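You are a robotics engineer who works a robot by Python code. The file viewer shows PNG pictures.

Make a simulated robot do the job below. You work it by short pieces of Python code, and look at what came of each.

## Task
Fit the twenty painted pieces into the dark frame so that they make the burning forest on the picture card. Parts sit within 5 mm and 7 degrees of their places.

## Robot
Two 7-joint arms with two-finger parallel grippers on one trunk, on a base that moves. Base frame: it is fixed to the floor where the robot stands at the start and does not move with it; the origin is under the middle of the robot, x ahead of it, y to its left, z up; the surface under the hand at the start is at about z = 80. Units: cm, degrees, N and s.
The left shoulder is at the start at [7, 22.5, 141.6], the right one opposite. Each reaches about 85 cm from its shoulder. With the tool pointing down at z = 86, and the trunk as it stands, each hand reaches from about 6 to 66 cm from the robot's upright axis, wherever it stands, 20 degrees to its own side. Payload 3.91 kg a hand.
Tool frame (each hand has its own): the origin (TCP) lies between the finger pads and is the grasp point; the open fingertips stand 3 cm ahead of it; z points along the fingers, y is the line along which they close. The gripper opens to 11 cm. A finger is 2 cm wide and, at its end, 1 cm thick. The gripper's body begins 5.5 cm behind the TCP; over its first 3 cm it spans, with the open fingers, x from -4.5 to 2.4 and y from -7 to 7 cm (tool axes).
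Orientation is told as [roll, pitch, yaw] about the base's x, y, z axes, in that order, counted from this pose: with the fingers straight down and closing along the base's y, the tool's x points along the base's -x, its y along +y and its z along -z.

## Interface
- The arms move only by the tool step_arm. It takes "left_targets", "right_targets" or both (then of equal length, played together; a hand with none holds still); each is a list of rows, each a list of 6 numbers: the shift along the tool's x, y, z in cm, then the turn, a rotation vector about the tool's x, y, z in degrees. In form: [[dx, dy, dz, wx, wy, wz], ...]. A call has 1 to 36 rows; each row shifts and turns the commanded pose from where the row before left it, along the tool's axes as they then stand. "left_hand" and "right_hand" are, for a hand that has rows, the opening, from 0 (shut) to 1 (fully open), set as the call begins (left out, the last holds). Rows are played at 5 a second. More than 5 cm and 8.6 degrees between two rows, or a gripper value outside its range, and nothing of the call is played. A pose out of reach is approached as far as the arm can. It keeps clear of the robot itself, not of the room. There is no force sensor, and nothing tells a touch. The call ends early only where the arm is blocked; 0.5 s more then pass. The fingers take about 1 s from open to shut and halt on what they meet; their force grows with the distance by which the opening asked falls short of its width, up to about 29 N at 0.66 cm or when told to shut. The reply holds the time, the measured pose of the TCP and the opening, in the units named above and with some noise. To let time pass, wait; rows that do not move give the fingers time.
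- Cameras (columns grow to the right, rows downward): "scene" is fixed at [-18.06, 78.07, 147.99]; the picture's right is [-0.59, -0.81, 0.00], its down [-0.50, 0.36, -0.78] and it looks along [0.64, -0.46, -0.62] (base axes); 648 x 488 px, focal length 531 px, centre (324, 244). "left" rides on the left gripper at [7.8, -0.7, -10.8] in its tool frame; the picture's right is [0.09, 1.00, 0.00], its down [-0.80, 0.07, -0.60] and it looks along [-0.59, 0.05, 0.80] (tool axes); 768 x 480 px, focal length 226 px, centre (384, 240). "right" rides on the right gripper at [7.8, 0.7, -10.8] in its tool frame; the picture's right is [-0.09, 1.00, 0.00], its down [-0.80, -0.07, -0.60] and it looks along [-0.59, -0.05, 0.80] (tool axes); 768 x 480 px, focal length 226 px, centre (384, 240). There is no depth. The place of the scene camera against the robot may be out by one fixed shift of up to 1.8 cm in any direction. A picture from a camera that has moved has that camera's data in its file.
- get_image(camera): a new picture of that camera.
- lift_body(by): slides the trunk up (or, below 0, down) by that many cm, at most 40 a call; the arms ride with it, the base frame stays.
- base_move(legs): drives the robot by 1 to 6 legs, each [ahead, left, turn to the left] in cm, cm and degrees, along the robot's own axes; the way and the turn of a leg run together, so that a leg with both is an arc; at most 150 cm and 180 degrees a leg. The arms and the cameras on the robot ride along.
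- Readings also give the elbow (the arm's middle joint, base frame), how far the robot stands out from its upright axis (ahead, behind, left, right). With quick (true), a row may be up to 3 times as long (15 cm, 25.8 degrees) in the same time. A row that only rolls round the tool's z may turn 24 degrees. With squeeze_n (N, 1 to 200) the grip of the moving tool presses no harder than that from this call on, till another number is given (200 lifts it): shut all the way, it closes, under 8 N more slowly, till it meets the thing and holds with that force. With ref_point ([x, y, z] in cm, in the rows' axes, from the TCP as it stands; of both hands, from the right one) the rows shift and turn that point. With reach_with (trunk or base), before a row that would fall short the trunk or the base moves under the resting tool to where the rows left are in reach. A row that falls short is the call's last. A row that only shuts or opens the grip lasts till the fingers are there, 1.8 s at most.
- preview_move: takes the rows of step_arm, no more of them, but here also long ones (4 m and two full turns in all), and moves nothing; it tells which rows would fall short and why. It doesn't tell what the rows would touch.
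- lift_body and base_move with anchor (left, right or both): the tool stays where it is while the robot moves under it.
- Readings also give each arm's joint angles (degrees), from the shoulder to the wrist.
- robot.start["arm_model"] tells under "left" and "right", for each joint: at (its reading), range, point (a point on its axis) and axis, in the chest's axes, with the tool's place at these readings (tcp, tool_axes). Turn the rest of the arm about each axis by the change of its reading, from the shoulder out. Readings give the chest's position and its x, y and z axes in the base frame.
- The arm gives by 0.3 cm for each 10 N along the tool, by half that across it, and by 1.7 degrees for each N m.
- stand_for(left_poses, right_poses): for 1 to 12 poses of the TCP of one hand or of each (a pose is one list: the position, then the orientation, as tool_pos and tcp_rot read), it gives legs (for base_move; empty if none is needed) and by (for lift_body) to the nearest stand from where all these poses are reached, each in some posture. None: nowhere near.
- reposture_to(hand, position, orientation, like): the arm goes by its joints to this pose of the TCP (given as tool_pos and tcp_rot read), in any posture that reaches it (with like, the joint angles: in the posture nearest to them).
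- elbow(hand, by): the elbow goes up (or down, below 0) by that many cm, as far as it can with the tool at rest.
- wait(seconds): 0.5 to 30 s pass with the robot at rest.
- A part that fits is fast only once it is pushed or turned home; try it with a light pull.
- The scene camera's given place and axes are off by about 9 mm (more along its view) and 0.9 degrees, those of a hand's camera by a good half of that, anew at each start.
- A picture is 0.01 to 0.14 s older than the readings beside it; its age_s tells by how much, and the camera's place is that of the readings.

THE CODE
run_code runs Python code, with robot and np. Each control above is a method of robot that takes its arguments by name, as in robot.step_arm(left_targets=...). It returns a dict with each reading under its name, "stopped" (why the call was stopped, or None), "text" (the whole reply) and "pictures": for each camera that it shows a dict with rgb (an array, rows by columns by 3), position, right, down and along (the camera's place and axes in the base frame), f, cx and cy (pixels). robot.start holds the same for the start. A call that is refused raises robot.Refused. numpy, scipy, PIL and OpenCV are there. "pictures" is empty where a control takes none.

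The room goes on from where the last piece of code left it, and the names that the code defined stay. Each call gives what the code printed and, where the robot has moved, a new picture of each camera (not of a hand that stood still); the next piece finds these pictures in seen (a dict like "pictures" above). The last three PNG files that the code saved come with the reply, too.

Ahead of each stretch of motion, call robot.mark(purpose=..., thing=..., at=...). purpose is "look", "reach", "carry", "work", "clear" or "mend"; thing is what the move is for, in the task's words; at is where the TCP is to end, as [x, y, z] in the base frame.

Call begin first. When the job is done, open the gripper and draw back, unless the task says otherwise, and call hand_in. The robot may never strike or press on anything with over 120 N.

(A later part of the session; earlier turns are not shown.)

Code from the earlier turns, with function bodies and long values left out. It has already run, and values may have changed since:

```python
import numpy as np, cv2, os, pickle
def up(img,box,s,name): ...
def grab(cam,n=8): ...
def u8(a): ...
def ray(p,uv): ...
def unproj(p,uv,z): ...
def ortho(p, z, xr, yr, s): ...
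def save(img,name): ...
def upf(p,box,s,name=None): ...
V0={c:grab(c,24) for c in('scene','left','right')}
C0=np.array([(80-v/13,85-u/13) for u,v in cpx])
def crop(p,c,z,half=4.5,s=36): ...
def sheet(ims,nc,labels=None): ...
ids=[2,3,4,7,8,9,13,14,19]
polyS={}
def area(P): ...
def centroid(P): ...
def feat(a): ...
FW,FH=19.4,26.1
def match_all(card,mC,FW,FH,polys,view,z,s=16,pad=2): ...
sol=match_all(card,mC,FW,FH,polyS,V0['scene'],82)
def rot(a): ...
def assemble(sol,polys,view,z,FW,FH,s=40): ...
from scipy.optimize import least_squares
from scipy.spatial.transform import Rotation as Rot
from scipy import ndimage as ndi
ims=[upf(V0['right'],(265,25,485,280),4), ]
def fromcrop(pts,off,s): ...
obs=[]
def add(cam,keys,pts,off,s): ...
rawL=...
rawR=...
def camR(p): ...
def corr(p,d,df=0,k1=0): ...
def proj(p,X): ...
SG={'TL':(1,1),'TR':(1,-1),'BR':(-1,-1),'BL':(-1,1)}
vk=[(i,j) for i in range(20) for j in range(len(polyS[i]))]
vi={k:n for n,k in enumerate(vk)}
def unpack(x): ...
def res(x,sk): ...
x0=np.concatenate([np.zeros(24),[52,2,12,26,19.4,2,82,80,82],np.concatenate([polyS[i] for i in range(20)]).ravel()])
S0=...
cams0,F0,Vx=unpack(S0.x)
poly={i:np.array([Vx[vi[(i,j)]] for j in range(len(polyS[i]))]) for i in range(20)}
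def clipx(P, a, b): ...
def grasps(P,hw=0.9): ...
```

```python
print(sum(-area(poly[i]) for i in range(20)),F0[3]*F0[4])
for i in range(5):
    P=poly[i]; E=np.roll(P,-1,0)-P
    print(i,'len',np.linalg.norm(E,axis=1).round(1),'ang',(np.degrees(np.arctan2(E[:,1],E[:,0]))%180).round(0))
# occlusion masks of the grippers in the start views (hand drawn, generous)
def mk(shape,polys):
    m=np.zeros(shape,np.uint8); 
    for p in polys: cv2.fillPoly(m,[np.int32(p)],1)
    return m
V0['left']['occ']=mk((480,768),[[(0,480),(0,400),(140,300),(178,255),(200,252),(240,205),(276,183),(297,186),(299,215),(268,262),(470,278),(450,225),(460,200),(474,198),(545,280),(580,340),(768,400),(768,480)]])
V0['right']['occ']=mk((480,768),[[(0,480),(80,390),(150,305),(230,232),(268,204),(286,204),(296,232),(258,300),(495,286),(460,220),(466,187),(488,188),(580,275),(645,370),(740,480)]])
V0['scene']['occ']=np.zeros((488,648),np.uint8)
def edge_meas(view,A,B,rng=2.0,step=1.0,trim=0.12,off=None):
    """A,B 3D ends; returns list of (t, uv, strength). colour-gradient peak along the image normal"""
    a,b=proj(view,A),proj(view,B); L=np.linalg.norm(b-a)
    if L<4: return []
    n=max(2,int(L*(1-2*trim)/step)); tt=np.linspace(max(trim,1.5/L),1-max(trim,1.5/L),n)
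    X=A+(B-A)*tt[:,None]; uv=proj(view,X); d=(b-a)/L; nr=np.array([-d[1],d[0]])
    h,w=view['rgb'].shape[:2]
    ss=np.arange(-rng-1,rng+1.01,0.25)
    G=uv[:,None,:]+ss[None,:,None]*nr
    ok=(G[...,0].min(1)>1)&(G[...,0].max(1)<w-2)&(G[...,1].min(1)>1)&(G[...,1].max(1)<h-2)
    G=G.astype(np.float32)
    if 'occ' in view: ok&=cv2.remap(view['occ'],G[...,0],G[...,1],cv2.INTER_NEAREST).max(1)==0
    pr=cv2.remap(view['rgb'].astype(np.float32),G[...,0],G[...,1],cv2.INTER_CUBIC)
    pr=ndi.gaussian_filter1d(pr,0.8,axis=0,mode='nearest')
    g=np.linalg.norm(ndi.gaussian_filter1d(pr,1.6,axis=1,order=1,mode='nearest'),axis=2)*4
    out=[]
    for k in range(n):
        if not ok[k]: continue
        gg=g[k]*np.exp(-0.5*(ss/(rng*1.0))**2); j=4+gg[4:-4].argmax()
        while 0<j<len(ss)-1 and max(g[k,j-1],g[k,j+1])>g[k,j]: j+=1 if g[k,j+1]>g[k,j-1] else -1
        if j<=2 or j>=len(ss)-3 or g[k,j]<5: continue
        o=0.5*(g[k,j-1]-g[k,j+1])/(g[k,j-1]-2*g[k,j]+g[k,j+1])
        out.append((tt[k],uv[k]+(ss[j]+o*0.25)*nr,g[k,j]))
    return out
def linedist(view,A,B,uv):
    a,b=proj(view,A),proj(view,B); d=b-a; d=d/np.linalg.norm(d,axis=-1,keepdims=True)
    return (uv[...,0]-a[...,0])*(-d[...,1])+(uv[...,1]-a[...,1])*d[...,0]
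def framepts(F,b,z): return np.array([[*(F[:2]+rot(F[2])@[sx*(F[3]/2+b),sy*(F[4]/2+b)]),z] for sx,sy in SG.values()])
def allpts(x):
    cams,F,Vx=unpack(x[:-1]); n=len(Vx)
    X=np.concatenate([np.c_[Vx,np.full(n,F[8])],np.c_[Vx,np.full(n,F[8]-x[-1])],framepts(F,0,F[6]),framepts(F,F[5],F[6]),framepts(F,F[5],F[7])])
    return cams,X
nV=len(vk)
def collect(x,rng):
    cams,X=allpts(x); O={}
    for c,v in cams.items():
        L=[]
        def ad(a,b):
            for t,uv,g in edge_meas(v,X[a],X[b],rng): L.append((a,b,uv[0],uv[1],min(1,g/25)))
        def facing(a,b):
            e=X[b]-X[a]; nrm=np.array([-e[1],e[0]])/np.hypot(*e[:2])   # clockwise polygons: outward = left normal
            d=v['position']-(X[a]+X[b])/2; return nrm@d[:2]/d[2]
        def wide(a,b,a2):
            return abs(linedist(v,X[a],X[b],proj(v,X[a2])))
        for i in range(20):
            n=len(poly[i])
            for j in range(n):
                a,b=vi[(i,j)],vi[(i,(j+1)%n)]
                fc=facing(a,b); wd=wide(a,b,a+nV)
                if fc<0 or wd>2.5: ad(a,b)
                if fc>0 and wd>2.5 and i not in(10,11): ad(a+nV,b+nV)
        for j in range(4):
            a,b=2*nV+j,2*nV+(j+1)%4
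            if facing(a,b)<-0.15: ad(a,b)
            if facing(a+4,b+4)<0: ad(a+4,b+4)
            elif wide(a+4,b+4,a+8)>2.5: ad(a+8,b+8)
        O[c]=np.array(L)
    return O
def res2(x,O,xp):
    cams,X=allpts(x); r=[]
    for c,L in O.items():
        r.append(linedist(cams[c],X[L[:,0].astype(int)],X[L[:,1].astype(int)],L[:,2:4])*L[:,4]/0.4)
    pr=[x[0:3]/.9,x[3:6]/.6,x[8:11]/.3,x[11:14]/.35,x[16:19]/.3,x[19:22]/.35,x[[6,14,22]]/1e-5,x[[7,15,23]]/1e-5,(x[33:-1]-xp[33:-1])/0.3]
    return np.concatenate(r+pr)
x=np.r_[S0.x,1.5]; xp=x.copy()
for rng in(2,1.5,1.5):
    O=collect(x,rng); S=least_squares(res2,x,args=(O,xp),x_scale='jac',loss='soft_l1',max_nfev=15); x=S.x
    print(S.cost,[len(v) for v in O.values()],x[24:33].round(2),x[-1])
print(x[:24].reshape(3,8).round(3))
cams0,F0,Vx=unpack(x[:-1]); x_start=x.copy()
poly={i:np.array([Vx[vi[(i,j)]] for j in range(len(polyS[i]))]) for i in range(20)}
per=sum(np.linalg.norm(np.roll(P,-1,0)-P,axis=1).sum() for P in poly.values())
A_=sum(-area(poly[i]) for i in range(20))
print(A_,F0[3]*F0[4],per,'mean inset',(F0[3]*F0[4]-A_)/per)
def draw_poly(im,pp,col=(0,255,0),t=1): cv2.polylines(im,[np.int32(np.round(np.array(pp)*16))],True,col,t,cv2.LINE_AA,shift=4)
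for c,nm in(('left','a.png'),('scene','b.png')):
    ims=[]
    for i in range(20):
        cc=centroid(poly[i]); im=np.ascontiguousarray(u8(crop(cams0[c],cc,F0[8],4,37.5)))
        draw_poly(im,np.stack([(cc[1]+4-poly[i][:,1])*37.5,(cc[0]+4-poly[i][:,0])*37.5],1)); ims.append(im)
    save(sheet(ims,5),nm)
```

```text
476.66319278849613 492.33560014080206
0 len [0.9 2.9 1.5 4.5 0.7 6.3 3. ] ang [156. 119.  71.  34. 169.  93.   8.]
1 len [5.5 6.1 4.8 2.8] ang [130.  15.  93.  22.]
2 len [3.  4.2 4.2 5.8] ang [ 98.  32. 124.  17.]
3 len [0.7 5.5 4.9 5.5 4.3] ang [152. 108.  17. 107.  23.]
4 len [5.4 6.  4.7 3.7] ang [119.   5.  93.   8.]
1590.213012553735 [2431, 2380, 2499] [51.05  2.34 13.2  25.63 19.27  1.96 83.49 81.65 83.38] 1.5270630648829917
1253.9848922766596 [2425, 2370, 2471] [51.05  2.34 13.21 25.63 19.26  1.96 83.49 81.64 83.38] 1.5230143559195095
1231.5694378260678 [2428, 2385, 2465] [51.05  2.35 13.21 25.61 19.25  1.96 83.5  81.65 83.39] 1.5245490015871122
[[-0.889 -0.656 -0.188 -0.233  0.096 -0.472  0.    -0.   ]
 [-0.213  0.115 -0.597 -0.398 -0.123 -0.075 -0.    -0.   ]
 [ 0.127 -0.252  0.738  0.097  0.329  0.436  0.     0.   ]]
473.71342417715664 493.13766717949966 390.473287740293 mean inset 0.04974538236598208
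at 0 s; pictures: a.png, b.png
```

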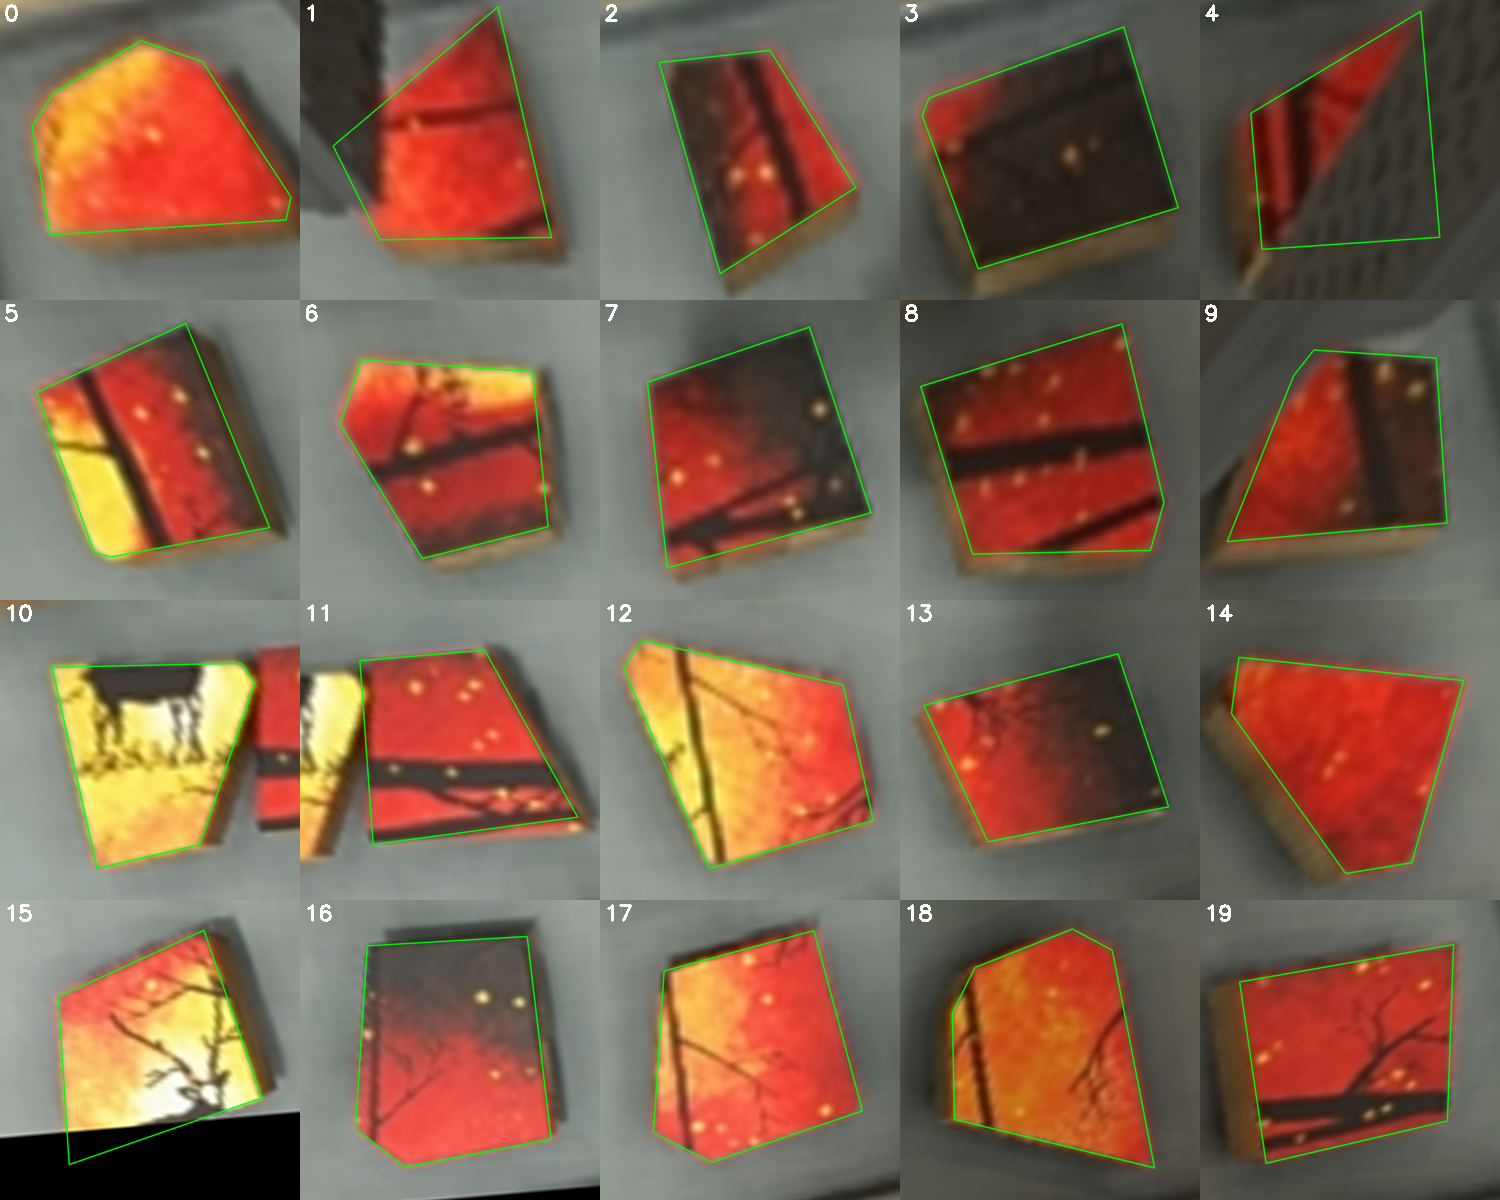

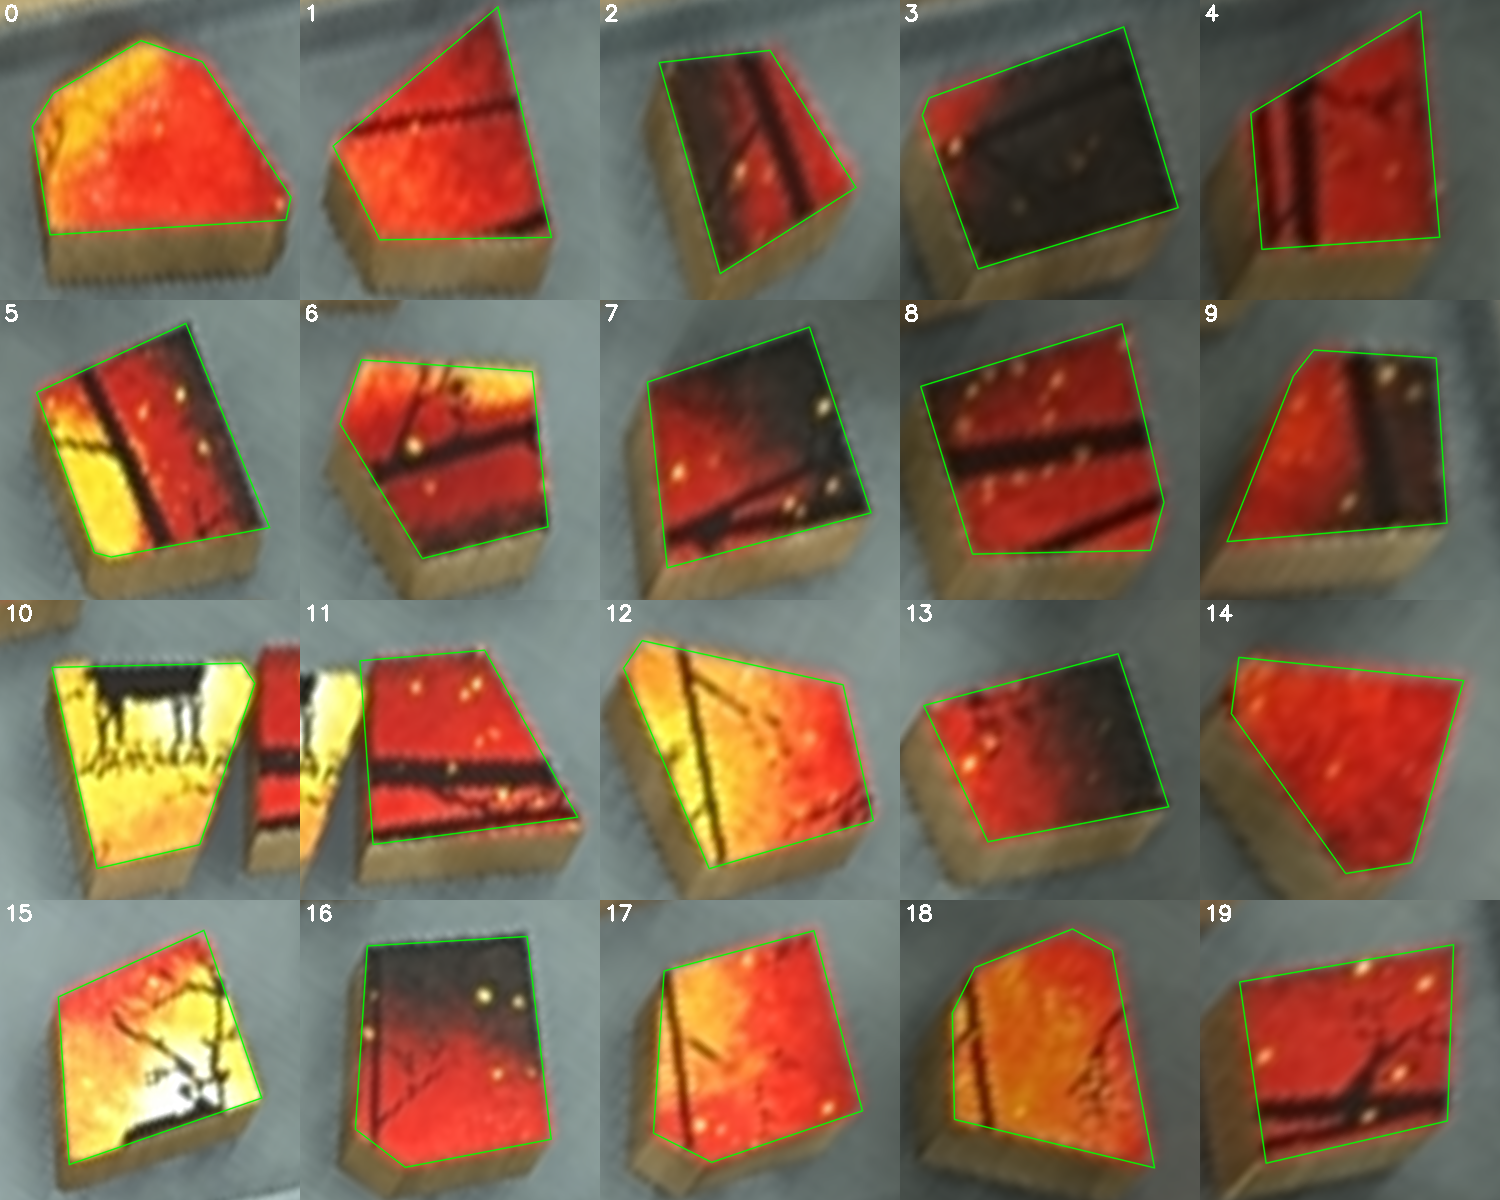

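```python
AM=robot.start['arm_model']
def fk(q,side='left',pts=False):
    m=AM[side]; R=np.eye(3); t=np.zeros(3); P=[]
    for j in range(7):
        a=np.array(m['axis'][j]);a=a/np.linalg.norm(a); p=np.array(m['point'][j]); P.append(R@p+t)
        Rj=Rot.from_rotvec(a*np.radians(q[j]-m['at'][j])).as_matrix()
        t=t+R@(p-Rj@p); R=R@Rj
    out=(R@np.array(m['tcp'])+t, R@np.array(m['tool_axes']).T)
    return out+(np.array(P),) if pts else out
RD=np.diag([-1.,1,-1])
def Rtool(rpy): return Rot.from_euler('xyz',rpy,degrees=True).as_matrix()@RD
rngL=np.array(AM['left']['range'])
def ik_family(p,n=25):
    # p in chest axes, tool down; returns solutions (q1..q6, q7 for yaw 0) along q2
    out=[]
    for q2 in np.linspace(-20,140,17):
        best=None
        for s0 in([0,0,90,0,80],[20,-40,90,-60,10],[30,30,90,-30,60],[60,-60,60,-30,60]):
            def f(v):
                t,R=fk([v[0],q2,*v[1:],0]); return np.r_[t-p,(R[:2,2])*30,(R[2,2]+1)*30]
            S=least_squares(f,s0,bounds=(rngL[[0,2,3,4,5],0],rngL[[0,2,3,4,5],1]),max_nfev=40)
            if S.cost<0.01:
                q=np.r_[S.x[0],q2,S.x[1:],0]; t,R,P=fk(q,pts=True)
                q[6]=-np.degrees(np.arctan2(-R[1,0],-R[0,0])); out.append((q,P[3])); break
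    return out
for base,dz in(((6,5),-14),):
    for tgt in((49,73,86),(24,62,86),(34,22,86),(63,-2,87),(43,-7,87),(46,40,86)):
        p=np.array(tgt)-[base[0],base[1],141.6+dz]
        print(tgt)
        for q,e in ik_family(p): print('   ',q.round(0),(e+[base[0],base[1],141.6+dz]).round(0))
print(robot.stand_for(left_poses=[[49,73,86,0,0,0],[49,73,86,0,0,-90],[24,62,86,0,0,-90],[34,22,86,0,0,-90],[63,-2,87,0,0,0],[63,-2,87,0,0,-90],[43,-7,87,0,0,0],[43,-7,87,0,0,-90],[63,-2,92,0,0,0],[49,73,92,0,0,0]])['text'])
```

```text
(49, 73, 86)
    [ 32.  40.  41.  36. -37. -85. -18.] [ 26.  47. 110.]
    [ 42.  50.  21.  18. -57. -69.   4.] [ 27.  51. 115.]
(24, 62, 86)
    [  15.    0.   92.  102.  -54. -109.  -40.] [21. 29. 99.]
    [-58.  50.  52.  97. -81. -21.  62.] [ -2.  51. 117.]
    [-24. 120. -57. 106.  -6.  11. 105.] [ 19.  54. 140.]
    [-48. 130. -52. 106.  15.  11. 117.] [ 27.  51. 139.]
    [-66. 140. -52. 105.  34.   6. 129.] [ 33.  48. 136.]
(34, 22, 86)
    [ -27.  -20.   10.  128.  -60. -105.   41.] [  2.  17. 101.]
    [ -30.  -10.    2.  129.  -40. -102.   32.] [ -0.  22. 101.]
    [ -31.    0.   -6.  130.  -17. -100.   21.] [ -1.  27. 101.]
    [ -30.   10.  -15.  131.    8. -100.   10.] [ -0.  32. 101.]
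    [ -25.   20.  -25.  130.   34. -101.   -3.] [  2.  37. 101.]
    [ -14.   30.  -39.  128.   61. -105.  -14.] [  8.  41. 102.]
    [  97.   40. -136.  129.  -52.  -20.  170.] [ 36.  45. 129.]
    [  77.   50. -114.  127.  -67.  -26.  164.] [ 33.  49. 123.]
(63, -2, 87)
    [ 40. -20. -22.  47.  -6. -91.  35.] [ 32.  16. 107.]
(43, -7, 87)
    [   8.  -20.  -32.   83.  -47. -106.   81.] [ 18.  16. 100.]
    [  80.  -10. -108.   77.  -72.   -5.  177.] [ 41.  20. 122.]
(46, 40, 86)
    [   4.  -10.   36.  106.  -38. -107.    2.] [16. 23. 98.]
    [  -3.    0.   19.  108.    4. -105.  -24.] [13. 28. 98.]
    [ 108.   60. -145.  105.  -49.   -1.  130.] [ 28.  53. 131.]
    [ 65.  70. -89. 102. -69. -12. 119.] [ 24.  55. 123.]
    [-64. 130.  18. 106. -37.   4. 137.] [ 31.  50. 135.]
    [-60. 140.   7. 107. -26.   8. 144.] [ 34.  46. 138.]
legs: [[15.0, 7.5, 0.0], [0.0, 0.0, -30.0]]
by: -10.0
at 0 s; pictures: scene
```

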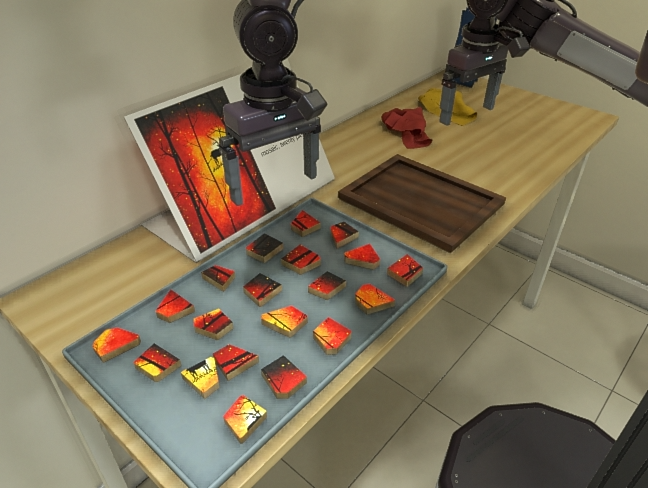

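```python
def rodv(a,th):
    K=np.array([[0,-a[2],a[1]],[a[2],0,-a[0]],[-a[1],a[0],0]])
    return np.eye(3)+np.sin(th)[:,None,None]*K+(1-np.cos(th))[:,None,None]*(K@K)
def fkv(Q,side='left'):
    m=AM[side]; n=len(Q); R=np.tile(np.eye(3),(n,1,1)); t=np.zeros((n,3)); P=[];A=[]
    for j in range(7):
        a=np.array(m['axis'][j]);a=a/np.linalg.norm(a); p=np.array(m['point'][j]); P.append(R@p+t); A.append(R@a)
        Rj=rodv(a,np.radians(Q[:,j]-m['at'][j]))
        t=t+np.einsum('nij,nj->ni',R,p-Rj@p); R=R@Rj
    return R@np.array(m['tcp'])+t,R@np.array(m['tool_axes']).T,np.stack(P,1),np.stack(A,1)
rg=np.random.default_rng(0)
def sample(n):
    Q=np.c_[rg.uniform(-66,100,n),rg.uniform(-23,70,n),rg.uniform(-110,110,n),rg.uniform(10,144,n),np.zeros(n),np.zeros(n),np.zeros(n)]
    t,R,P,A=fkv(Q)
    # q5: make axis6 horizontal
    a5,a6=A[:,4],A[:,5]; b=np.cross(a5,a6)
    Q[:,4]=np.degrees(np.arctan(-a6[:,2]/b[:,2]))
    t,R,P,A=fkv(Q); z=R[:,:,2]; b=np.cross(A[:,5],z)
    Q[:,5]=np.degrees(np.arctan2(-b[:,2],-z[:,2]))
    t,R,P,A=fkv(Q); Q[:,6]=-np.degrees(np.arctan2(-R[:,1,0],-R[:,0,0]))
    mg=np.minimum(Q[:,:6]-rngL[:6,0],rngL[:6,1]-Q[:,:6]); mg[:,3]=np.minimum(mg[:,3],(Q[:,3]-20)*0.6); mg[:,4]*=0.5
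    ok=(mg.min(1)>0)&(R[:,2,2]<-0.999)&(t[:,2]<-25)&(t[:,2]>-60)&(t[:,0]>0)&(Q[:,5]<-30)&(P[:,3,1]>18)
    return Q[ok],t[ok],mg[ok].min(1)
parts=[sample(400000) for _ in range(15)]
Qs,Ts,Ms=[np.concatenate(z) for z in zip(*parts)]
print(len(Qs))
g=2.0; org=np.array([0,-60,-60]); G=np.full((45,80,20),-5.); Gi=np.zeros(G.shape,int)
ix=np.round((Ts-org)/g).astype(int); o=np.argsort(Ms); G[tuple(ix[o].T)]=Ms[o]; Gi[tuple(ix[o].T)]=o
def frame2base(u,v,F,FW_,FH_): return F[:2]+rot(F[2])@[(0.5-v/FH_)*F[3],(0.5-u/FW_)*F[4]]
tg=[[*centroid(poly[i]),z] for i in range(20) for z in(86,91)]+[[*frame2base(sol[i][2],sol[i][3],F0,FW,FH),z] for i in range(20) for z in(87,91)]
tg=np.array(tg); best=[]
for bx in range(0,22,2):
  for by in range(-6,26,2):
    for hd in range(-40,21,5):
      for dz in range(-22,3,2):
        p=np.c_[(tg[:,:2]-[bx,by])@rot(hd),tg[:,2]-141.6-dz]
        m=ndi.map_coordinates(G,((p-org)/g).T,order=1,cval=-5)
        best.append((m.min(),bx,by,hd,dz,m.mean()))
best.sort(reverse=True)
for b in best[:12]: print(np.round(b,1))
for hd in(0,-10,-20): print([np.round(b,1) for b in best if b[3]==hd][:3])
for bx in(8,12,16): print([np.round(b,1) for b in best if b[1]==bx][:3])
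```

```text
688617
[ 9.7 20.   4.   0.   2.  24.1]
[ 9.7 18.   6.  -5.   2.  23.6]
[  9.7  14.    8.  -10.    2.   22.7]
[  9.5  14.    6.  -10.    2.   23.3]
[ 9.4 18.   4.  -5.   2.  24.1]
[ 9.1 20.   2.   0.   0.  22.6]
[ 8.9 16.   4.  -5.   0.  21.7]
[ 8.8 18.   2.  -5.   0.  22.6]
[  8.7  14.    4.  -10.    0.   21.8]
[ 8.5 18.   4.  -5.   0.  21.9]
[  8.5  10.    6.  -10.    0.   20.8]
[ 8.4 14.   4.  -5.   0.  21.3]
[array([ 9.7, 20. ,  4. ,  0. ,  2. , 24.1]), array([ 9.1, 20. ,  2. ,  0. ,  0. , 22.6]), array([ 7.2, 18. ,  2. ,  0. ,  0. , 22.2])]
[array([  9.7,  14. ,   8. , -10. ,   2. ,  22.7]), array([  9.5,  14. ,   6. , -10. ,   2. ,  23.3]), array([  8.7,  14. ,   4. , -10. ,   0. ,  21.8])]
[array([  8. ,   0. ,   6. , -20. , -10. ,  14.4]), array([  7.1,   4. ,   8. , -20. ,  -2. ,  19.9]), array([  6.9,   4. ,  10. , -20. ,   0. ,  20.4])]
[array([  7.8,   8. ,   8. , -15. ,   0. ,  20.5]), array([  7.3,   8. ,   6. , -15. ,  -2. ,  20.1]), array([  6.6,   8. ,   8. , -15. ,  -2. ,  19.3])]
[array([  7.7,  12. ,   6. , -10. ,   0. ,  21.1]), array([  7.2,  12. ,   4. , -10. ,  -2. ,  20.2]), array([  7.1,  12. ,   6. , -10. ,  -2. ,  19.8])]
[array([ 8.9, 16. ,  4. , -5. ,  0. , 21.7]), array([ 7.5, 16. ,  4. , -5. , -2. , 20.3]), array([ 7.5, 16. ,  6. , -5. ,  0. , 21.2])]
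at 0 s; pictures: none, as the robot has not moved
```

```python
from scipy.optimize import linprog
# fix outline of 11 (edge snapped to a painted trunk)
poly[11][2]=poly[11][2]+np.array([-0.3,-0.16])
shape={i:poly[i]-centroid(poly[i]) for i in range(20)}     # shape axes = base axes as it lies in the tray
tray={i:np.r_[centroid(poly[i]),0.] for i in range(20)}
FHW=np.array([F0[3],F0[4]])
# frame coordinates: origin centre, x up the picture, y to the left
nom={i:np.array([(0.5-sol[i][3]/FH)*F0[3],(0.5-sol[i][2]/FW)*F0[4],sol[i][1]]) for i in range(20)}
def place(P,pose): return P@rot(pose[2]).T+pose[:2]
def adjacency(shape,nom,FHW):
    Pw={i:place(shape[i],nom[i]) for i in shape}
    Pw['F']=np.array([[1,1],[-1,1],[-1,-1],[1,-1]])*FHW/2
    adj=[]
    for i in range(20):
        n=len(Pw[i])
        for e in range(n):
            a,b=Pw[i][e],Pw[i][(e+1)%n]; best=(9,None)
            for j in Pw:
                if j==i: continue
                m=len(Pw[j])
                for f in range(m):
                    c,d=Pw[j][f],Pw[j][(f+1)%m]
                    t=(d-c)/np.linalg.norm(d-c); nn=np.array([-t[1],t[0]])
                    if (b-a)@t>-0.8*np.linalg.norm(b-a): continue
                    if j=='F': ds=abs((a-c)@nn)+abs((b-c)@nn)
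                    else: ds=np.linalg.norm(a-d)+np.linalg.norm(b-c)
                    if ds<best[0]: best=(ds,j,f)
            if best[0]<1.8: adj.append((i,e,best[1],best[2]))
            else: print('no mate',i,e,round(np.linalg.norm(b-a),2))
    return adj
adj=adjacency(shape,nom,FHW)
def gaps(shape,pose,FHW,adj):
    Pw={i:place(shape[i],pose[i]) for i in pose}
    Pw['F']=np.array([[1,1],[-1,1],[-1,-1],[1,-1]])*FHW/2
    out=[]
    for i,e,j,f in adj:
        a,b=Pw[i][e],Pw[i][(e+1)%len(Pw[i])]; c,d=Pw[j][f],Pw[j][(f+1)%len(Pw[j])]
        t=(d-c)/np.linalg.norm(d-c); nn=np.array([-t[1],t[0]])
        out.append(((a-c)@nn,(b-c)@nn,np.linalg.norm(b-a)))
    return np.array(out)
def fitnom(shape,nom,FHW,adj):
    isF=np.array([a[2]=='F' for a in adj])
    def f(x):
        g=gaps(shape,{i:x[3*i:3*i+3] for i in range(20)},FHW,adj)
        w=np.minimum(1,g[:,2]/3)**2*np.where(isF,1,.7)
        return ((g[:,:2]-np.where(isF,x[-1],x[-2])[:,None])*w[:,None]/0.03).ravel()
    S=least_squares(f,np.r_[np.concatenate([nom[i] for i in range(20)]),.1,.05],loss='soft_l1')
    print('gap',S.x[-2:],'rms',np.sqrt(np.mean(S.fun**2))*0.03)
    return {i:S.x[3*i:3*i+3] for i in range(20)}
nom=fitnom(shape,nom,FHW,adj)
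def drawlayout(shape,pose,FHW,name,s=45):
    im=np.zeros((int((FHW[0]+2)*s),int((FHW[1]+2)*s),3),np.uint8)
    tp=lambda P:np.stack([(FHW[1]/2+1-P[:,1])*s,(FHW[0]/2+1-P[:,0])*s],1)
    draw_poly(im,tp(np.array([[1,1],[-1,1],[-1,-1],[1,-1]])*FHW/2),(255,128,0))
    for i in pose:
        Pw=place(shape[i],pose[i]); draw_poly(im,tp(Pw),(255,255,255))
        c=tp(pose[i][None,:2])[0]; cv2.putText(im,str(i),(int(c[0])-10,int(c[1])),0,0.8,(0,255,0),2)
        for e in range(len(Pw)):
            m=tp(((Pw[e]+Pw[(e+1)%len(Pw)])/2*0.85+0.15*pose[i][:2])[None])[0]; cv2.putText(im,str(e),(int(m[0])-4,int(m[1])+4),0,0.4,(255,255,0),1)
    save(im,name)
drawlayout(shape,nom,FHW,'a.png')
for i in range(20): print(i,nom[i].round(2),tray[i].round(1))
```

```text
no mate 3 0 0.5
gap [-0.0055439   0.22237388] rms 0.028220728380557496
0 [ -5.26  -3.27 341.1 ] [48.4 72.6  0. ]
1 [-10.54   1.64 255.61] [50.5 61.5  0. ]
2 [ -5.21  -7.71 163.43] [53.  51.6  0. ]
3 [ 9.76 -6.95 73.12] [55.7 40.3  0. ]
4 [ -0.31   7.19 174.5 ] [57.8 29.3  0. ]
5 [  4.19  -7.27 338.74] [40.7 68.5  0. ]
6 [-0.8  -6.8  74.01] [43.  57.8  0. ]
7 [10.05  6.79 71.57] [45.7 46.8  0. ]
8 [-9.8   6.69 74.51] [48.5 36.4  0. ]
9 [-10.41  -6.95 355.67] [50.5 24.9  0. ]
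10 [ 0.08 -2.54 -1.42] [34.  63.8  0. ]
11 [-4.85  6.74 85.61] [34.2 58.7  0. ]
12 [ -0.26   1.8  167.76] [36.7 47.4  0. ]
13 [10.08  2.32 71.68] [39.7 36.6  0. ]
14 [ -9.41  -2.39 350.28] [42.2 26.1  0. ]
15 [  4.52  -2.58 340.82] [24.3 62.2  0. ]
16 [  9.66  -2.13 356.23] [27. 54.  0.]
17 [  5.05   2.24 168.3 ] [29.5 43.1  0. ]
18 [ -5.06   2.37 169.15] [32.3 32.2  0. ]
19 [ 4.82  7.1  80.03] [34.6 22.   0. ]
at 0 s; pictures: a.png
```

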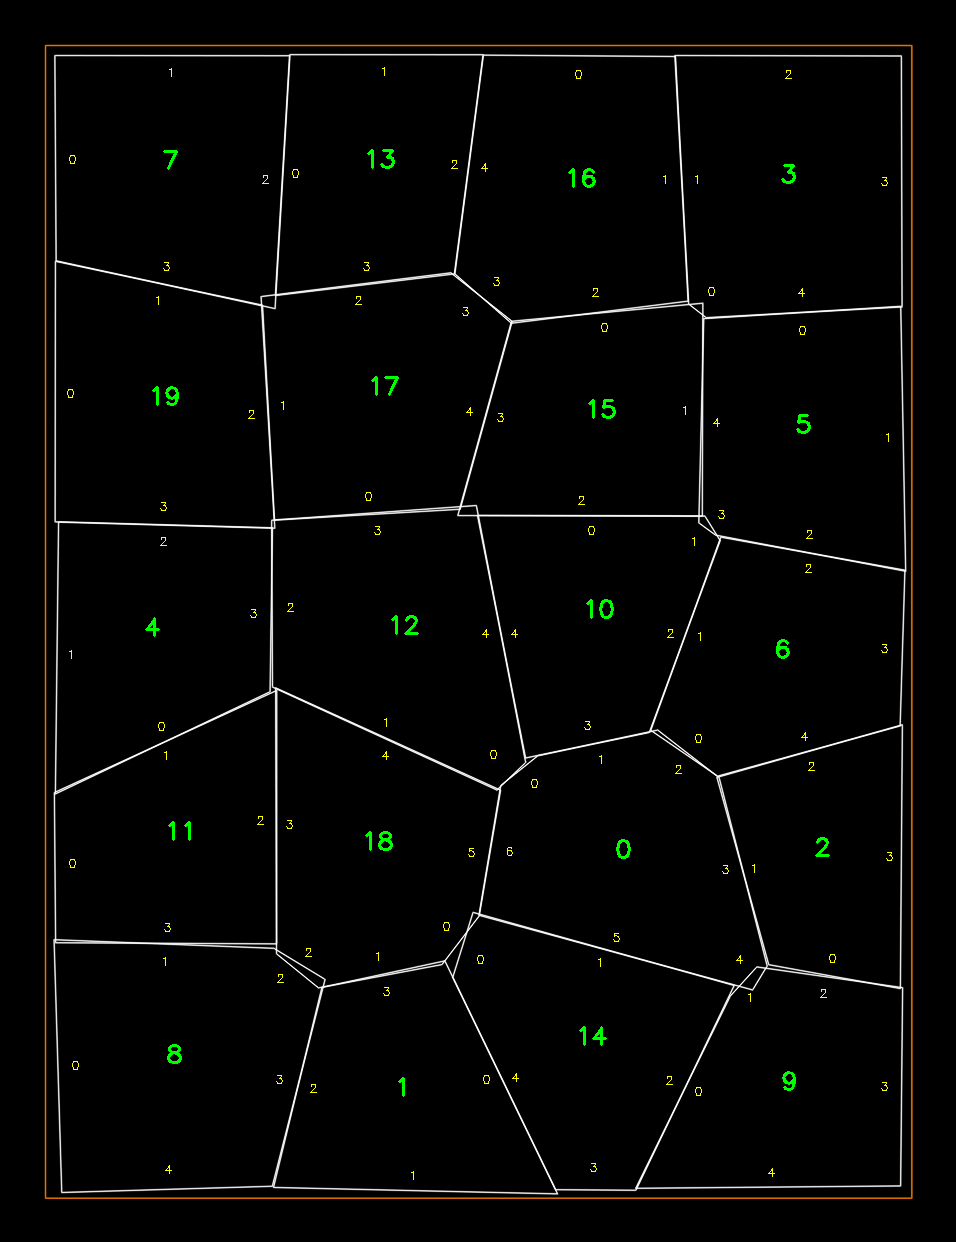

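```python
print(robot.start['text'][:300])
MNT={'left':(np.array([7.8,-0.7,-10.8]),),'right':(np.array([7.8,0.7,-10.8]),)}
RM={s:Rtool(robot.start[s+'_tcp_rot']).T@camR(V0[s]) for s in('left','right')}
for s in RM: print(s,RM[s].T.round(4),Rtool(robot.start[s+'_tcp_rot']).T@(V0[s]['position']-robot.start[s+'_tool_pos']))
def simcam(side,pos,rpy):
    R=Rtool(rpy); Rc=R@RM[side]
    return dict(position=np.array(pos)+R@MNT[side][0],right=Rc[:,0],down=Rc[:,1],along=Rc[:,2],f=226.3,cx=384,cy=240)
gp=np.array([[*(F0[:2]+rot(F0[2])@[a*F0[3]/2,b*F0[4]/2]),84] for a in np.linspace(-1,1,6) for b in np.linspace(-1,1,5)])
out=[]
for x in(44,48,52,56):
  for y in(-34,-38):
    for z in(104,108,112):
      for yw in(-10,0,10,20,30,45,60):
        uv=proj(simcam('right',[x,y,z],[0,0,yw]),gp); ok=(uv[:,0]>0)&(uv[:,0]<767)&(uv[:,1]>0)&(uv[:,1]<479)
        n=sum(V0['right']['occ'][int(v),int(u)]==0 for u,v in uv[ok]); out.append((n,x,y,z,yw))
print(sorted(out,reverse=True)[:14])
def rows_between(p0,R0,poses):
    rows=[]
    for p,R in poses:
        rows.append([*(R0.T@(p-p0)),*np.degrees(Rot.from_matrix(R0.T@R).as_rotvec())]); p0,R0=p,R
    return [[float(v) for v in r] for r in rows]
def smooth(n):
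    t=np.arange(1,n+1)/n; return 0.5*(t+t*t*(3-2*t)) if n>2 else t
def line_poses(p0,R0,p1,R1,dl=4.5,da=8.0,nmin=1):
    rv=Rot.from_matrix(R1@R0.T).as_rotvec(); L=np.linalg.norm(p1-p0); A=np.degrees(np.linalg.norm(rv))
    n=max(nmin,int(np.ceil(1.25*max(L/dl,A/da))))
    return [(p0+(p1-p0)*t,Rot.from_rotvec(rv*t).as_matrix()@R0) for t in smooth(n)]
pR=np.array(robot.start['right_tool_pos']); RR=Rtool(robot.start['right_tcp_rot'])
for tgt,yw in(([44,-33,108],20),([46,-33,108],10),([44,-33,106],10)):
    rows=rows_between(pR,RR,line_poses(pR,RR,np.array(tgt,float),Rtool([0,0,yw])))
    print(len(rows),robot.preview_move(right_targets=rows)['text'])
```

```text
time_s: 0.0
left_tool_pos: [38.19, 48.22, 110.69]
left_tcp_rot: [-0.1, 0.1, 0.0]
left_gripper_width: 11.01
left_joint angles: [-19.6, 108.0, -3.1, 104.6, -63.0, 10.6, 109.8]
left_elbow: [12.29, 50.93, 149.35]
right_tool_pos: [44.37, 1.39, 107.13]
right_tcp_rot: [-0.1, 0.1, 0.0]
right_gripper_width: 
left [[ 0.0873  0.9962 -0.0021]
 [-0.8004  0.0689 -0.5955]
 [-0.593   0.0537  0.8034]] [  7.57882058  -0.81880782 -10.77537621]
right [[-8.670e-02  9.962e-01  2.000e-04]
 [-8.005e-01 -6.950e-02 -5.953e-01]
 [-5.930e-01 -5.180e-02  8.035e-01]] [  7.79885515   0.7211556  -10.79767998]
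[(np.int64(30), 52, -34, 112, 10), (np.int64(30), 52, -38, 112, 10), (np.int64(30), 44, -38, 112, 0), (np.int64(29), 56, -34, 112, 20), (np.int64(29), 56, -34, 108, 20), (np.int64(29), 56, -38, 112, 20), (np.int64(29), 56, -38, 112, 10), (np.int64(29), 52, -34, 108, 10), (np.int64(29), 52, -38, 108, 10), (np.int64(29), 48, -34, 112, 10), (np.int64(29), 48, -34, 112, 0), (np.int64(29), 48, -34, 108, 10), (np.int64(29), 48, -34, 108, 0), (np.int64(29), 48, -38, 112, 10)]
10 right hand would fall short: row 1, 2, 3, 4, 5, 6, 7, 8, 9, 10 (row 1: the arm would meet the robot's body; short by 1.6 cm and 1.0 degrees; another posture of the arm reaches the last pose; with reach_with the robot looks for a place from which the rows are in reach)
10 right hand would fall short: row 1, 2, 3, 4, 5, 6, 7, 8, 9, 10 (row 1: the arm would meet the robot's body; short by 1.0 cm and 0.0 degrees; another posture of the arm reaches the last pose; with reach_with the robot looks for a place from which the rows are in reach)
10 right hand would fall short: row 1, 2, 3, 4, 5, 6, 7, 8, 9, 10 (row 1: the arm would meet the robot's body; short by 1.0 cm and 0.0 degrees; another posture of the arm reaches the last pose; with reach_with the robot looks for a place from which the rows are in reach)
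at 0 s; pictures: scene
```

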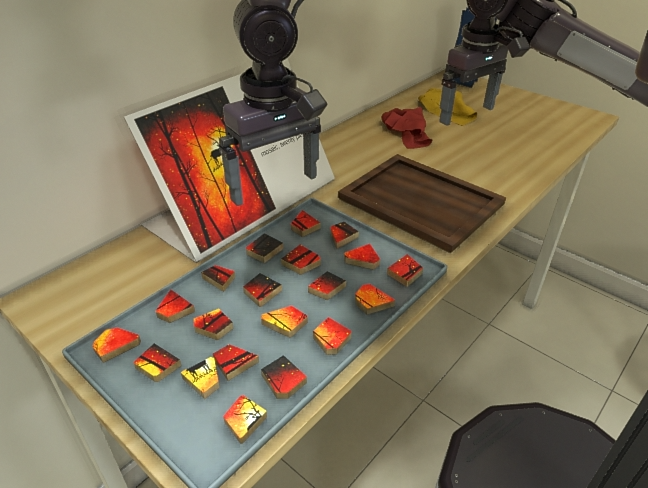

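```python
t_,R_,P_,A_=fkv(Qs)
ey=P_[:,3,1]; ex=P_[:,3,0]
M2=np.minimum(Ms,(ey-18)*2)
G=np.full((45,80,20),-5.); o=np.argsort(M2); G[tuple(ix[o].T)]=M2[o]; Gi[tuple(ix[o].T)]=o
best=[]
for bx in range(0,22,2):
  for by in range(-10,26,2):
    for hd in range(-50,11,5):
      for dz in range(-16,3,2):
        p=np.c_[(tg[:,:2]-[bx,by])@rot(hd),tg[:,2]-141.6-dz]
        m=ndi.map_coordinates(G,((p-org)/g).T,order=1,cval=-5)
        best.append((m.min(),bx,by,hd,dz,m.mean()))
best.sort(reverse=True)
for b in best[:12]: print(np.round(b,1))
for hd in(-10,-15,-20,-25,-30): print([np.round(b,1) for b in best if b[3]==hd][:3])
bx,by,hd,dz=best[0][1:5]
p=np.c_[(tg[:,:2]-[bx,by])@rot(hd),tg[:,2]-141.6-dz]
for k in range(0,80,2):
    j=Gi[tuple(np.round((p[k]-org)/g).astype(int))]; print(k//2%20,tg[k].round(0),Qs[j].round(0),P_[j,3].round(0),M2[j].round(0))
for tgt in([44.4,-2,107],[46,0,106],[48,1,107]):
    rows=rows_between(pR,RR,line_poses(pR,RR,np.array(tgt,float),RR)); print(robot.preview_move(right_targets=rows)['text'])
```

```text
[  5.9  14.    6.  -10.    2.   15.2]
[ 5.8 18.   4.  -5.   2.  16. ]
[  5.7  14.    4.  -10.    0.   14.3]
[ 5.4 18.   2.  -5.   0.  15.1]
[  5.3  12.    6.  -10.    0.   13.3]
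[ 5.2 16.   2.  -5.   0.  14.7]
[  5.2  12.    4.  -10.    0.   13.9]
[ 5.2 16.   4.  -5.   0.  14. ]
[ 5.2 18.   4.  -5.   0.  14.4]
[ 5.1 20.   2.   0.   0.  15.1]
[ 5.  20.   2.   0.   2.  16.5]
[  4.8  14.    6.  -10.    0.   13.6]
[array([  5.9,  14. ,   6. , -10. ,   2. ,  15.2]), array([  5.7,  14. ,   4. , -10. ,   0. ,  14.3]), array([  5.3,  12. ,   6. , -10. ,   0. ,  13.3])]
[array([  4.5,   8. ,   8. , -15. ,   0. ,  13.1]), array([  4.,   8.,   2., -15.,  -8.,  12.]), array([  3.8,   8. ,   6. , -15. ,  -2. ,  12.6])]
[array([  4.3,   0. ,   4. , -20. , -12. ,   9.9]), array([  3.9,   2. ,   4. , -20. , -10. ,  11.2]), array([  3.8,   4. ,   8. , -20. ,  -2. ,  12.6])]
[array([  2.8,   0. ,  12. , -25. ,  -4. ,  12. ]), array([  2.1,   0. ,  12. , -25. ,  -2. ,  12.5]), array([  1.7,   0. ,  12. , -25. ,  -6. ,  11.1])]
[array([ -3.6,   0. ,  22. , -30. , -10. ,   7.5]), array([ -4.6,   0. ,  22. , -30. ,  -8. ,   8.1]), array([ -5. ,  20. ,  24. , -30. ,   2. ,   9.6])]
0 [48. 73. 86.] [ 11.  34.  70.  33.  -1. -68. -73.] [ 12.  41. -23.] 8.0
1 [51. 61. 86.] [ -0.  13.  62.  66. -29. -76. -34.] [  7.  31. -29.] 26.0
2 [53. 52. 86.] [ -4.  11.  49.  70. -37. -73. -13.] [  6.  29. -29.] 23.0
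3 [56. 40. 86.] [ -3.  10.  31.  76. -44. -75.  12.] [  7.  28. -29.] 20.0
4 [58. 29. 86.] [ -5.  11.   8.  80. -42. -73.  34.] [  6.  28. -29.] 20.0
5 [41. 68. 86.] [ -0.  15.  78.  60. -13. -75. -65.] [  7.  32. -28.] 24.0
6 [43. 58. 86.] [ -9.   8.  65.  73. -43. -72. -23.] [  3.  28. -29.] 21.0
7 [46. 47. 86.] [-33.  50.   7.  87. -55. -31.  62.] [ -2.  45. -17.] 15.0
8 [48. 36. 86.] [-10.  62. -33.  95. -48. -31.  89.] [  6.  48. -15.] 18.0
9 [50. 25. 86.] [-17.  15.  -3.  94. -43. -70.  49.] [ -0.  30. -28.] 21.0
10 [34. 64. 86.] [  14.    9.   94.   67.   46.  -69. -138.] [ 14.  29. -28.] 19.0
11 [34. 59. 86.] [-17.   3.  76.  78. -54. -68. -24.] [ -2.  26. -29.] 15.0
12 [37. 47. 86.] [-47.  42.  12.  95. -46. -34.  55.] [ -8.  43. -16.] 19.0
13 [40. 37. 86.] [-14.  70. -47. 104. -32. -31.  93.] [  5.  50. -11.] 26.0
14 [42. 26. 86.] [-35.  16.  -2. 106. -33. -66.  42.] [ -8.  31. -25.] 25.0
15 [24. 62. 86.] [-17.   5.  89.  71. -51. -68. -41.] [ -2.  27. -28.] 17.0
16 [27. 54. 86.] [-49.  13.  46.  89. -56. -39.  15.] [-14.  30. -20.] 14.0
17 [29. 43. 86.] [-51.   4.  36. 101. -47. -47.  15.] [-16.  25. -20.] 15.0
18 [32. 32. 86.] [  32.   69. -110.  111.  -18.  -37.  108.] [ 13.  50. -11.] 33.0
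19 [35. 22. 86.] [-35.  34. -23. 109. -23. -61.  59.] [ -7.  38. -22.] 31.0
0 [47. -2. 87.] [ 11.   6. -44.  78. -56. -75.  98.] [ 14.  24. -29.] 12.0
1 [40.  2. 87.] [ -4.  14. -47.  95. -42. -79.  89.] [  6.  28. -29.] 20.0
2 [48. -6. 87.] [ 38.   3. -76.  64. -68. -49. 134.] [ 25.  22. -23.] 8.0
3 [62. -2. 87.] [ 42.   0. -55.  41. -60. -50. 100.] [ 28.  21. -21.] 5.0
4 [49.  9. 87.] [ -6.  10. -21.  91. -45. -79.  67.] [  6.  27. -30.] 18.0
5 [57. -4. 87.] [ 45.   3. -77.  51. -64. -38. 123.] [ 28.  22. -21.] 8.0
6 [52. -4. 87.] [ 46.   4. -83.  60. -67. -38. 135.] [ 29.  23. -20.] 8.0
7 [59. 11. 87.] [ 10.   9. -15.  72. -50. -75.  62.] [ 14.  26. -29.] 17.0
8 [40.  7. 87.] [-13.  18. -36. 102. -35. -78.  74.] [  2.  31. -28.] 25.0
9 [42. -7. 87.] [ 34.   3. -81.  71. -67. -53. 142.] [ 24.  22. -25.] 8.0
10 [52. -0. 87.] [ 21.   7. -50.  69. -61. -66. 106.] [ 19.  24. -27.] 11.0
11 [45.  8. 87.] [ -8.  15. -32.  95. -40. -77.  74.] [  4.  29. -29.] 22.0
12 [50.  4. 87.] [  0.   7. -29.  87. -45. -81.  74.] [  9.  25. -30.] 14.0
13 [60.  7. 87.] [ 17.   8. -23.  67. -54. -73.  73.] [ 17.  25. -28.] 15.0
14 [42. -2. 87.] [ -3.   5. -46.  88. -15. -83.  61.] [  7.  24. -30.] 11.0
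15 [56.  1. 87.] [ 27.   7. -47.  61. -61. -62. 100.] [ 21.  24. -26.] 12.0
16 [61.  2. 87.] [ 30.   6. -44.  54. -59. -60.  93.] [ 23.  24. -25.] 12.0
17 [56.  6. 87.] [ 10.   7. -26.  77. -56. -77.  80.] [ 13.  25. -29.] 14.0
18 [46.  4. 87.] [ -6.  10. -34.  91. -27. -79.  62.] [  5.  26. -30.] 17.0
19 [54. 11. 87.] [ -1.  10. -19.  85. -45. -77.  64.] [  8.  27. -30.] 18.0
right hand would fall short: row 1 (row 1: the arm would meet the robot's body; short by 1.8 cm and 0.0 degrees; another posture of the arm reaches the last pose; with reach_with the robot looks for a place from which the rows are in reach)
every row is in reach
right hand would fall short: row 1, 2 (row 1: the arm would meet the robot's body; short by 1.5 cm and 0.0 degrees; another posture of the arm reaches the last pose; with reach_with the robot looks for a place from which the rows are in reach)
at 0 s; pictures: scene
```

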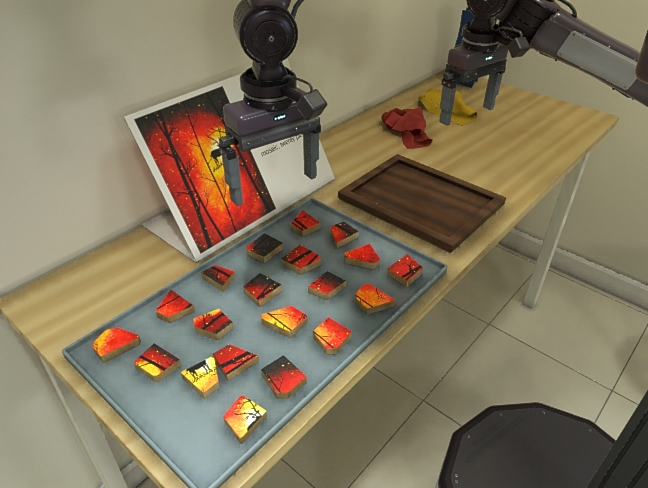

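```python
def chain(p0,R0,wps,**k):
    out=[]
    for p,R in wps:
        out+=line_poses(p0,R0,np.array(p,float),R,**k); p0,R0=np.array(p,float),R
    return out
for wps in ([([46,-1,105],RR),([46,-33,105],Rtool([0,0,10]))],[([46,-1,105],RR),([46,-33,108],Rtool([0,0,10]))],[([46,-33,101],Rtool([0,0,10]))]):
    rows=rows_between(pR,RR,chain(pR,RR,wps)); print(len(rows),robot.preview_move(right_targets=rows)['text'])
pL=np.array(robot.start['left_tool_pos']); RL=Rtool(robot.start['left_tcp_rot'])
def eq(st,p,yaw):
    bx,by,hd,dz=st
    return np.r_[(np.array(p[:2])-[bx,by])@rot(hd),p[2]-dz],Rtool([0,0,yaw-hd])
seq=[([50.5,25,92],-85),([50.5,25,86],-85),([42,-7,91],-76),([42,-7,87],-76),([62,-2,91],-76),([62,-2,87],-76),([57,-4,87],-76),([45,40,92],-76),([48.4,72.6,90],-80),([48.4,72.6,86],-80),([24.3,62,90],-80),([34.6,22,90],-80)]
for st in((14,6,-10,0),(16,4,-10,0),(18,4,-5,0),(15,7.5,-30,-10),(16,4,-10,-4)):
    rows=rows_between(pL,RL,[eq(st,p,y) for p,y in seq])
    print(st,robot.preview_move(left_targets=rows)['text'])
print(robot.stand_for(left_poses=[[*p,0,0,y] for p,y in seq])['text'])
```

```text
10 right hand would fall short: row 2, 3, 4, 5, 6, 7, 8, 9, 10 (row 2: the arm would meet the robot's body; short by 1.9 cm and 1.0 degrees; another posture of the arm reaches the last pose; with reach_with the robot looks for a place from which the rows are in reach)
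10 right hand would fall short: row 2, 3, 4, 5, 6, 7, 8, 9, 10 (row 2: the arm would meet the robot's body; short by 1.9 cm and 1.0 degrees; another posture of the arm reaches the last pose; with reach_with the robot looks for a place from which the rows are in reach)
10 right hand would fall short: row 1, 2, 3, 4, 5, 6, 7, 8, 9, 10 (row 1: the arm would meet the robot's body; short by 1.0 cm and 0.0 degrees; another posture of the arm reaches the last pose; with reach_with the robot looks for a place from which the rows are in reach)
(14, 6, -10, 0) left hand would fall short: row 1, 2, 3, 4, 5, 6, 7, 8 (row 1: joint 1, 2 at its end (1 is at the shoulder); short by 6.7 cm and 16.0 degrees; another posture of the arm reaches the last pose; with reach_with the robot looks for a place from which the rows are in reach)
(16, 4, -10, 0) left hand would fall short: row 1, 2, 3, 4, 5, 6, 7, 8 (row 1: joint 1, 2 at its end (1 is at the shoulder); short by 6.0 cm and 15.0 degrees; another posture of the arm reaches the last pose; with reach_with the robot looks for a place from which the rows are in reach)
(18, 4, -5, 0) left hand would fall short: row 1, 2, 3, 4, 5, 6, 7, 8, 9, 10, 11 (row 1: joint 1, 2 at its end (1 is at the shoulder); short by 7.3 cm and 18.0 degrees; another posture of the arm reaches the last pose; with reach_with the robot looks for a place from which the rows are in reach)
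(15, 7.5, -30, -10) left hand would fall short: row 3, 4, 5, 6, 7, 8, 11, 12 (row 3: the arm would meet the other arm; short by 4.2 cm and 1.0 degrees; no clear posture reaches the last pose from here; it does with the base 10.0 cm ahead and 0.0 to the left; it does with the tool turned by [-10.0, 11.0, 0.0] degrees about the base axes; with reach_with the robot looks for a place from which the rows are in reach)
(16, 4, -10, -4) left hand would fall short: row 1, 2, 3, 4, 5, 6, 7, 8, 10, 11 (row 1: joint 1, 2 at its end (1 is at the shoulder); short by 1.6 cm and 4.0 degrees; another posture of the arm reaches the last pose; with reach_with the robot looks for a place from which the rows are in reach)
legs: [[7.5, 22.5, 0.0], [0.0, 0.0, -60.0]]
by: -10.0
at 0 s; pictures: scene
```

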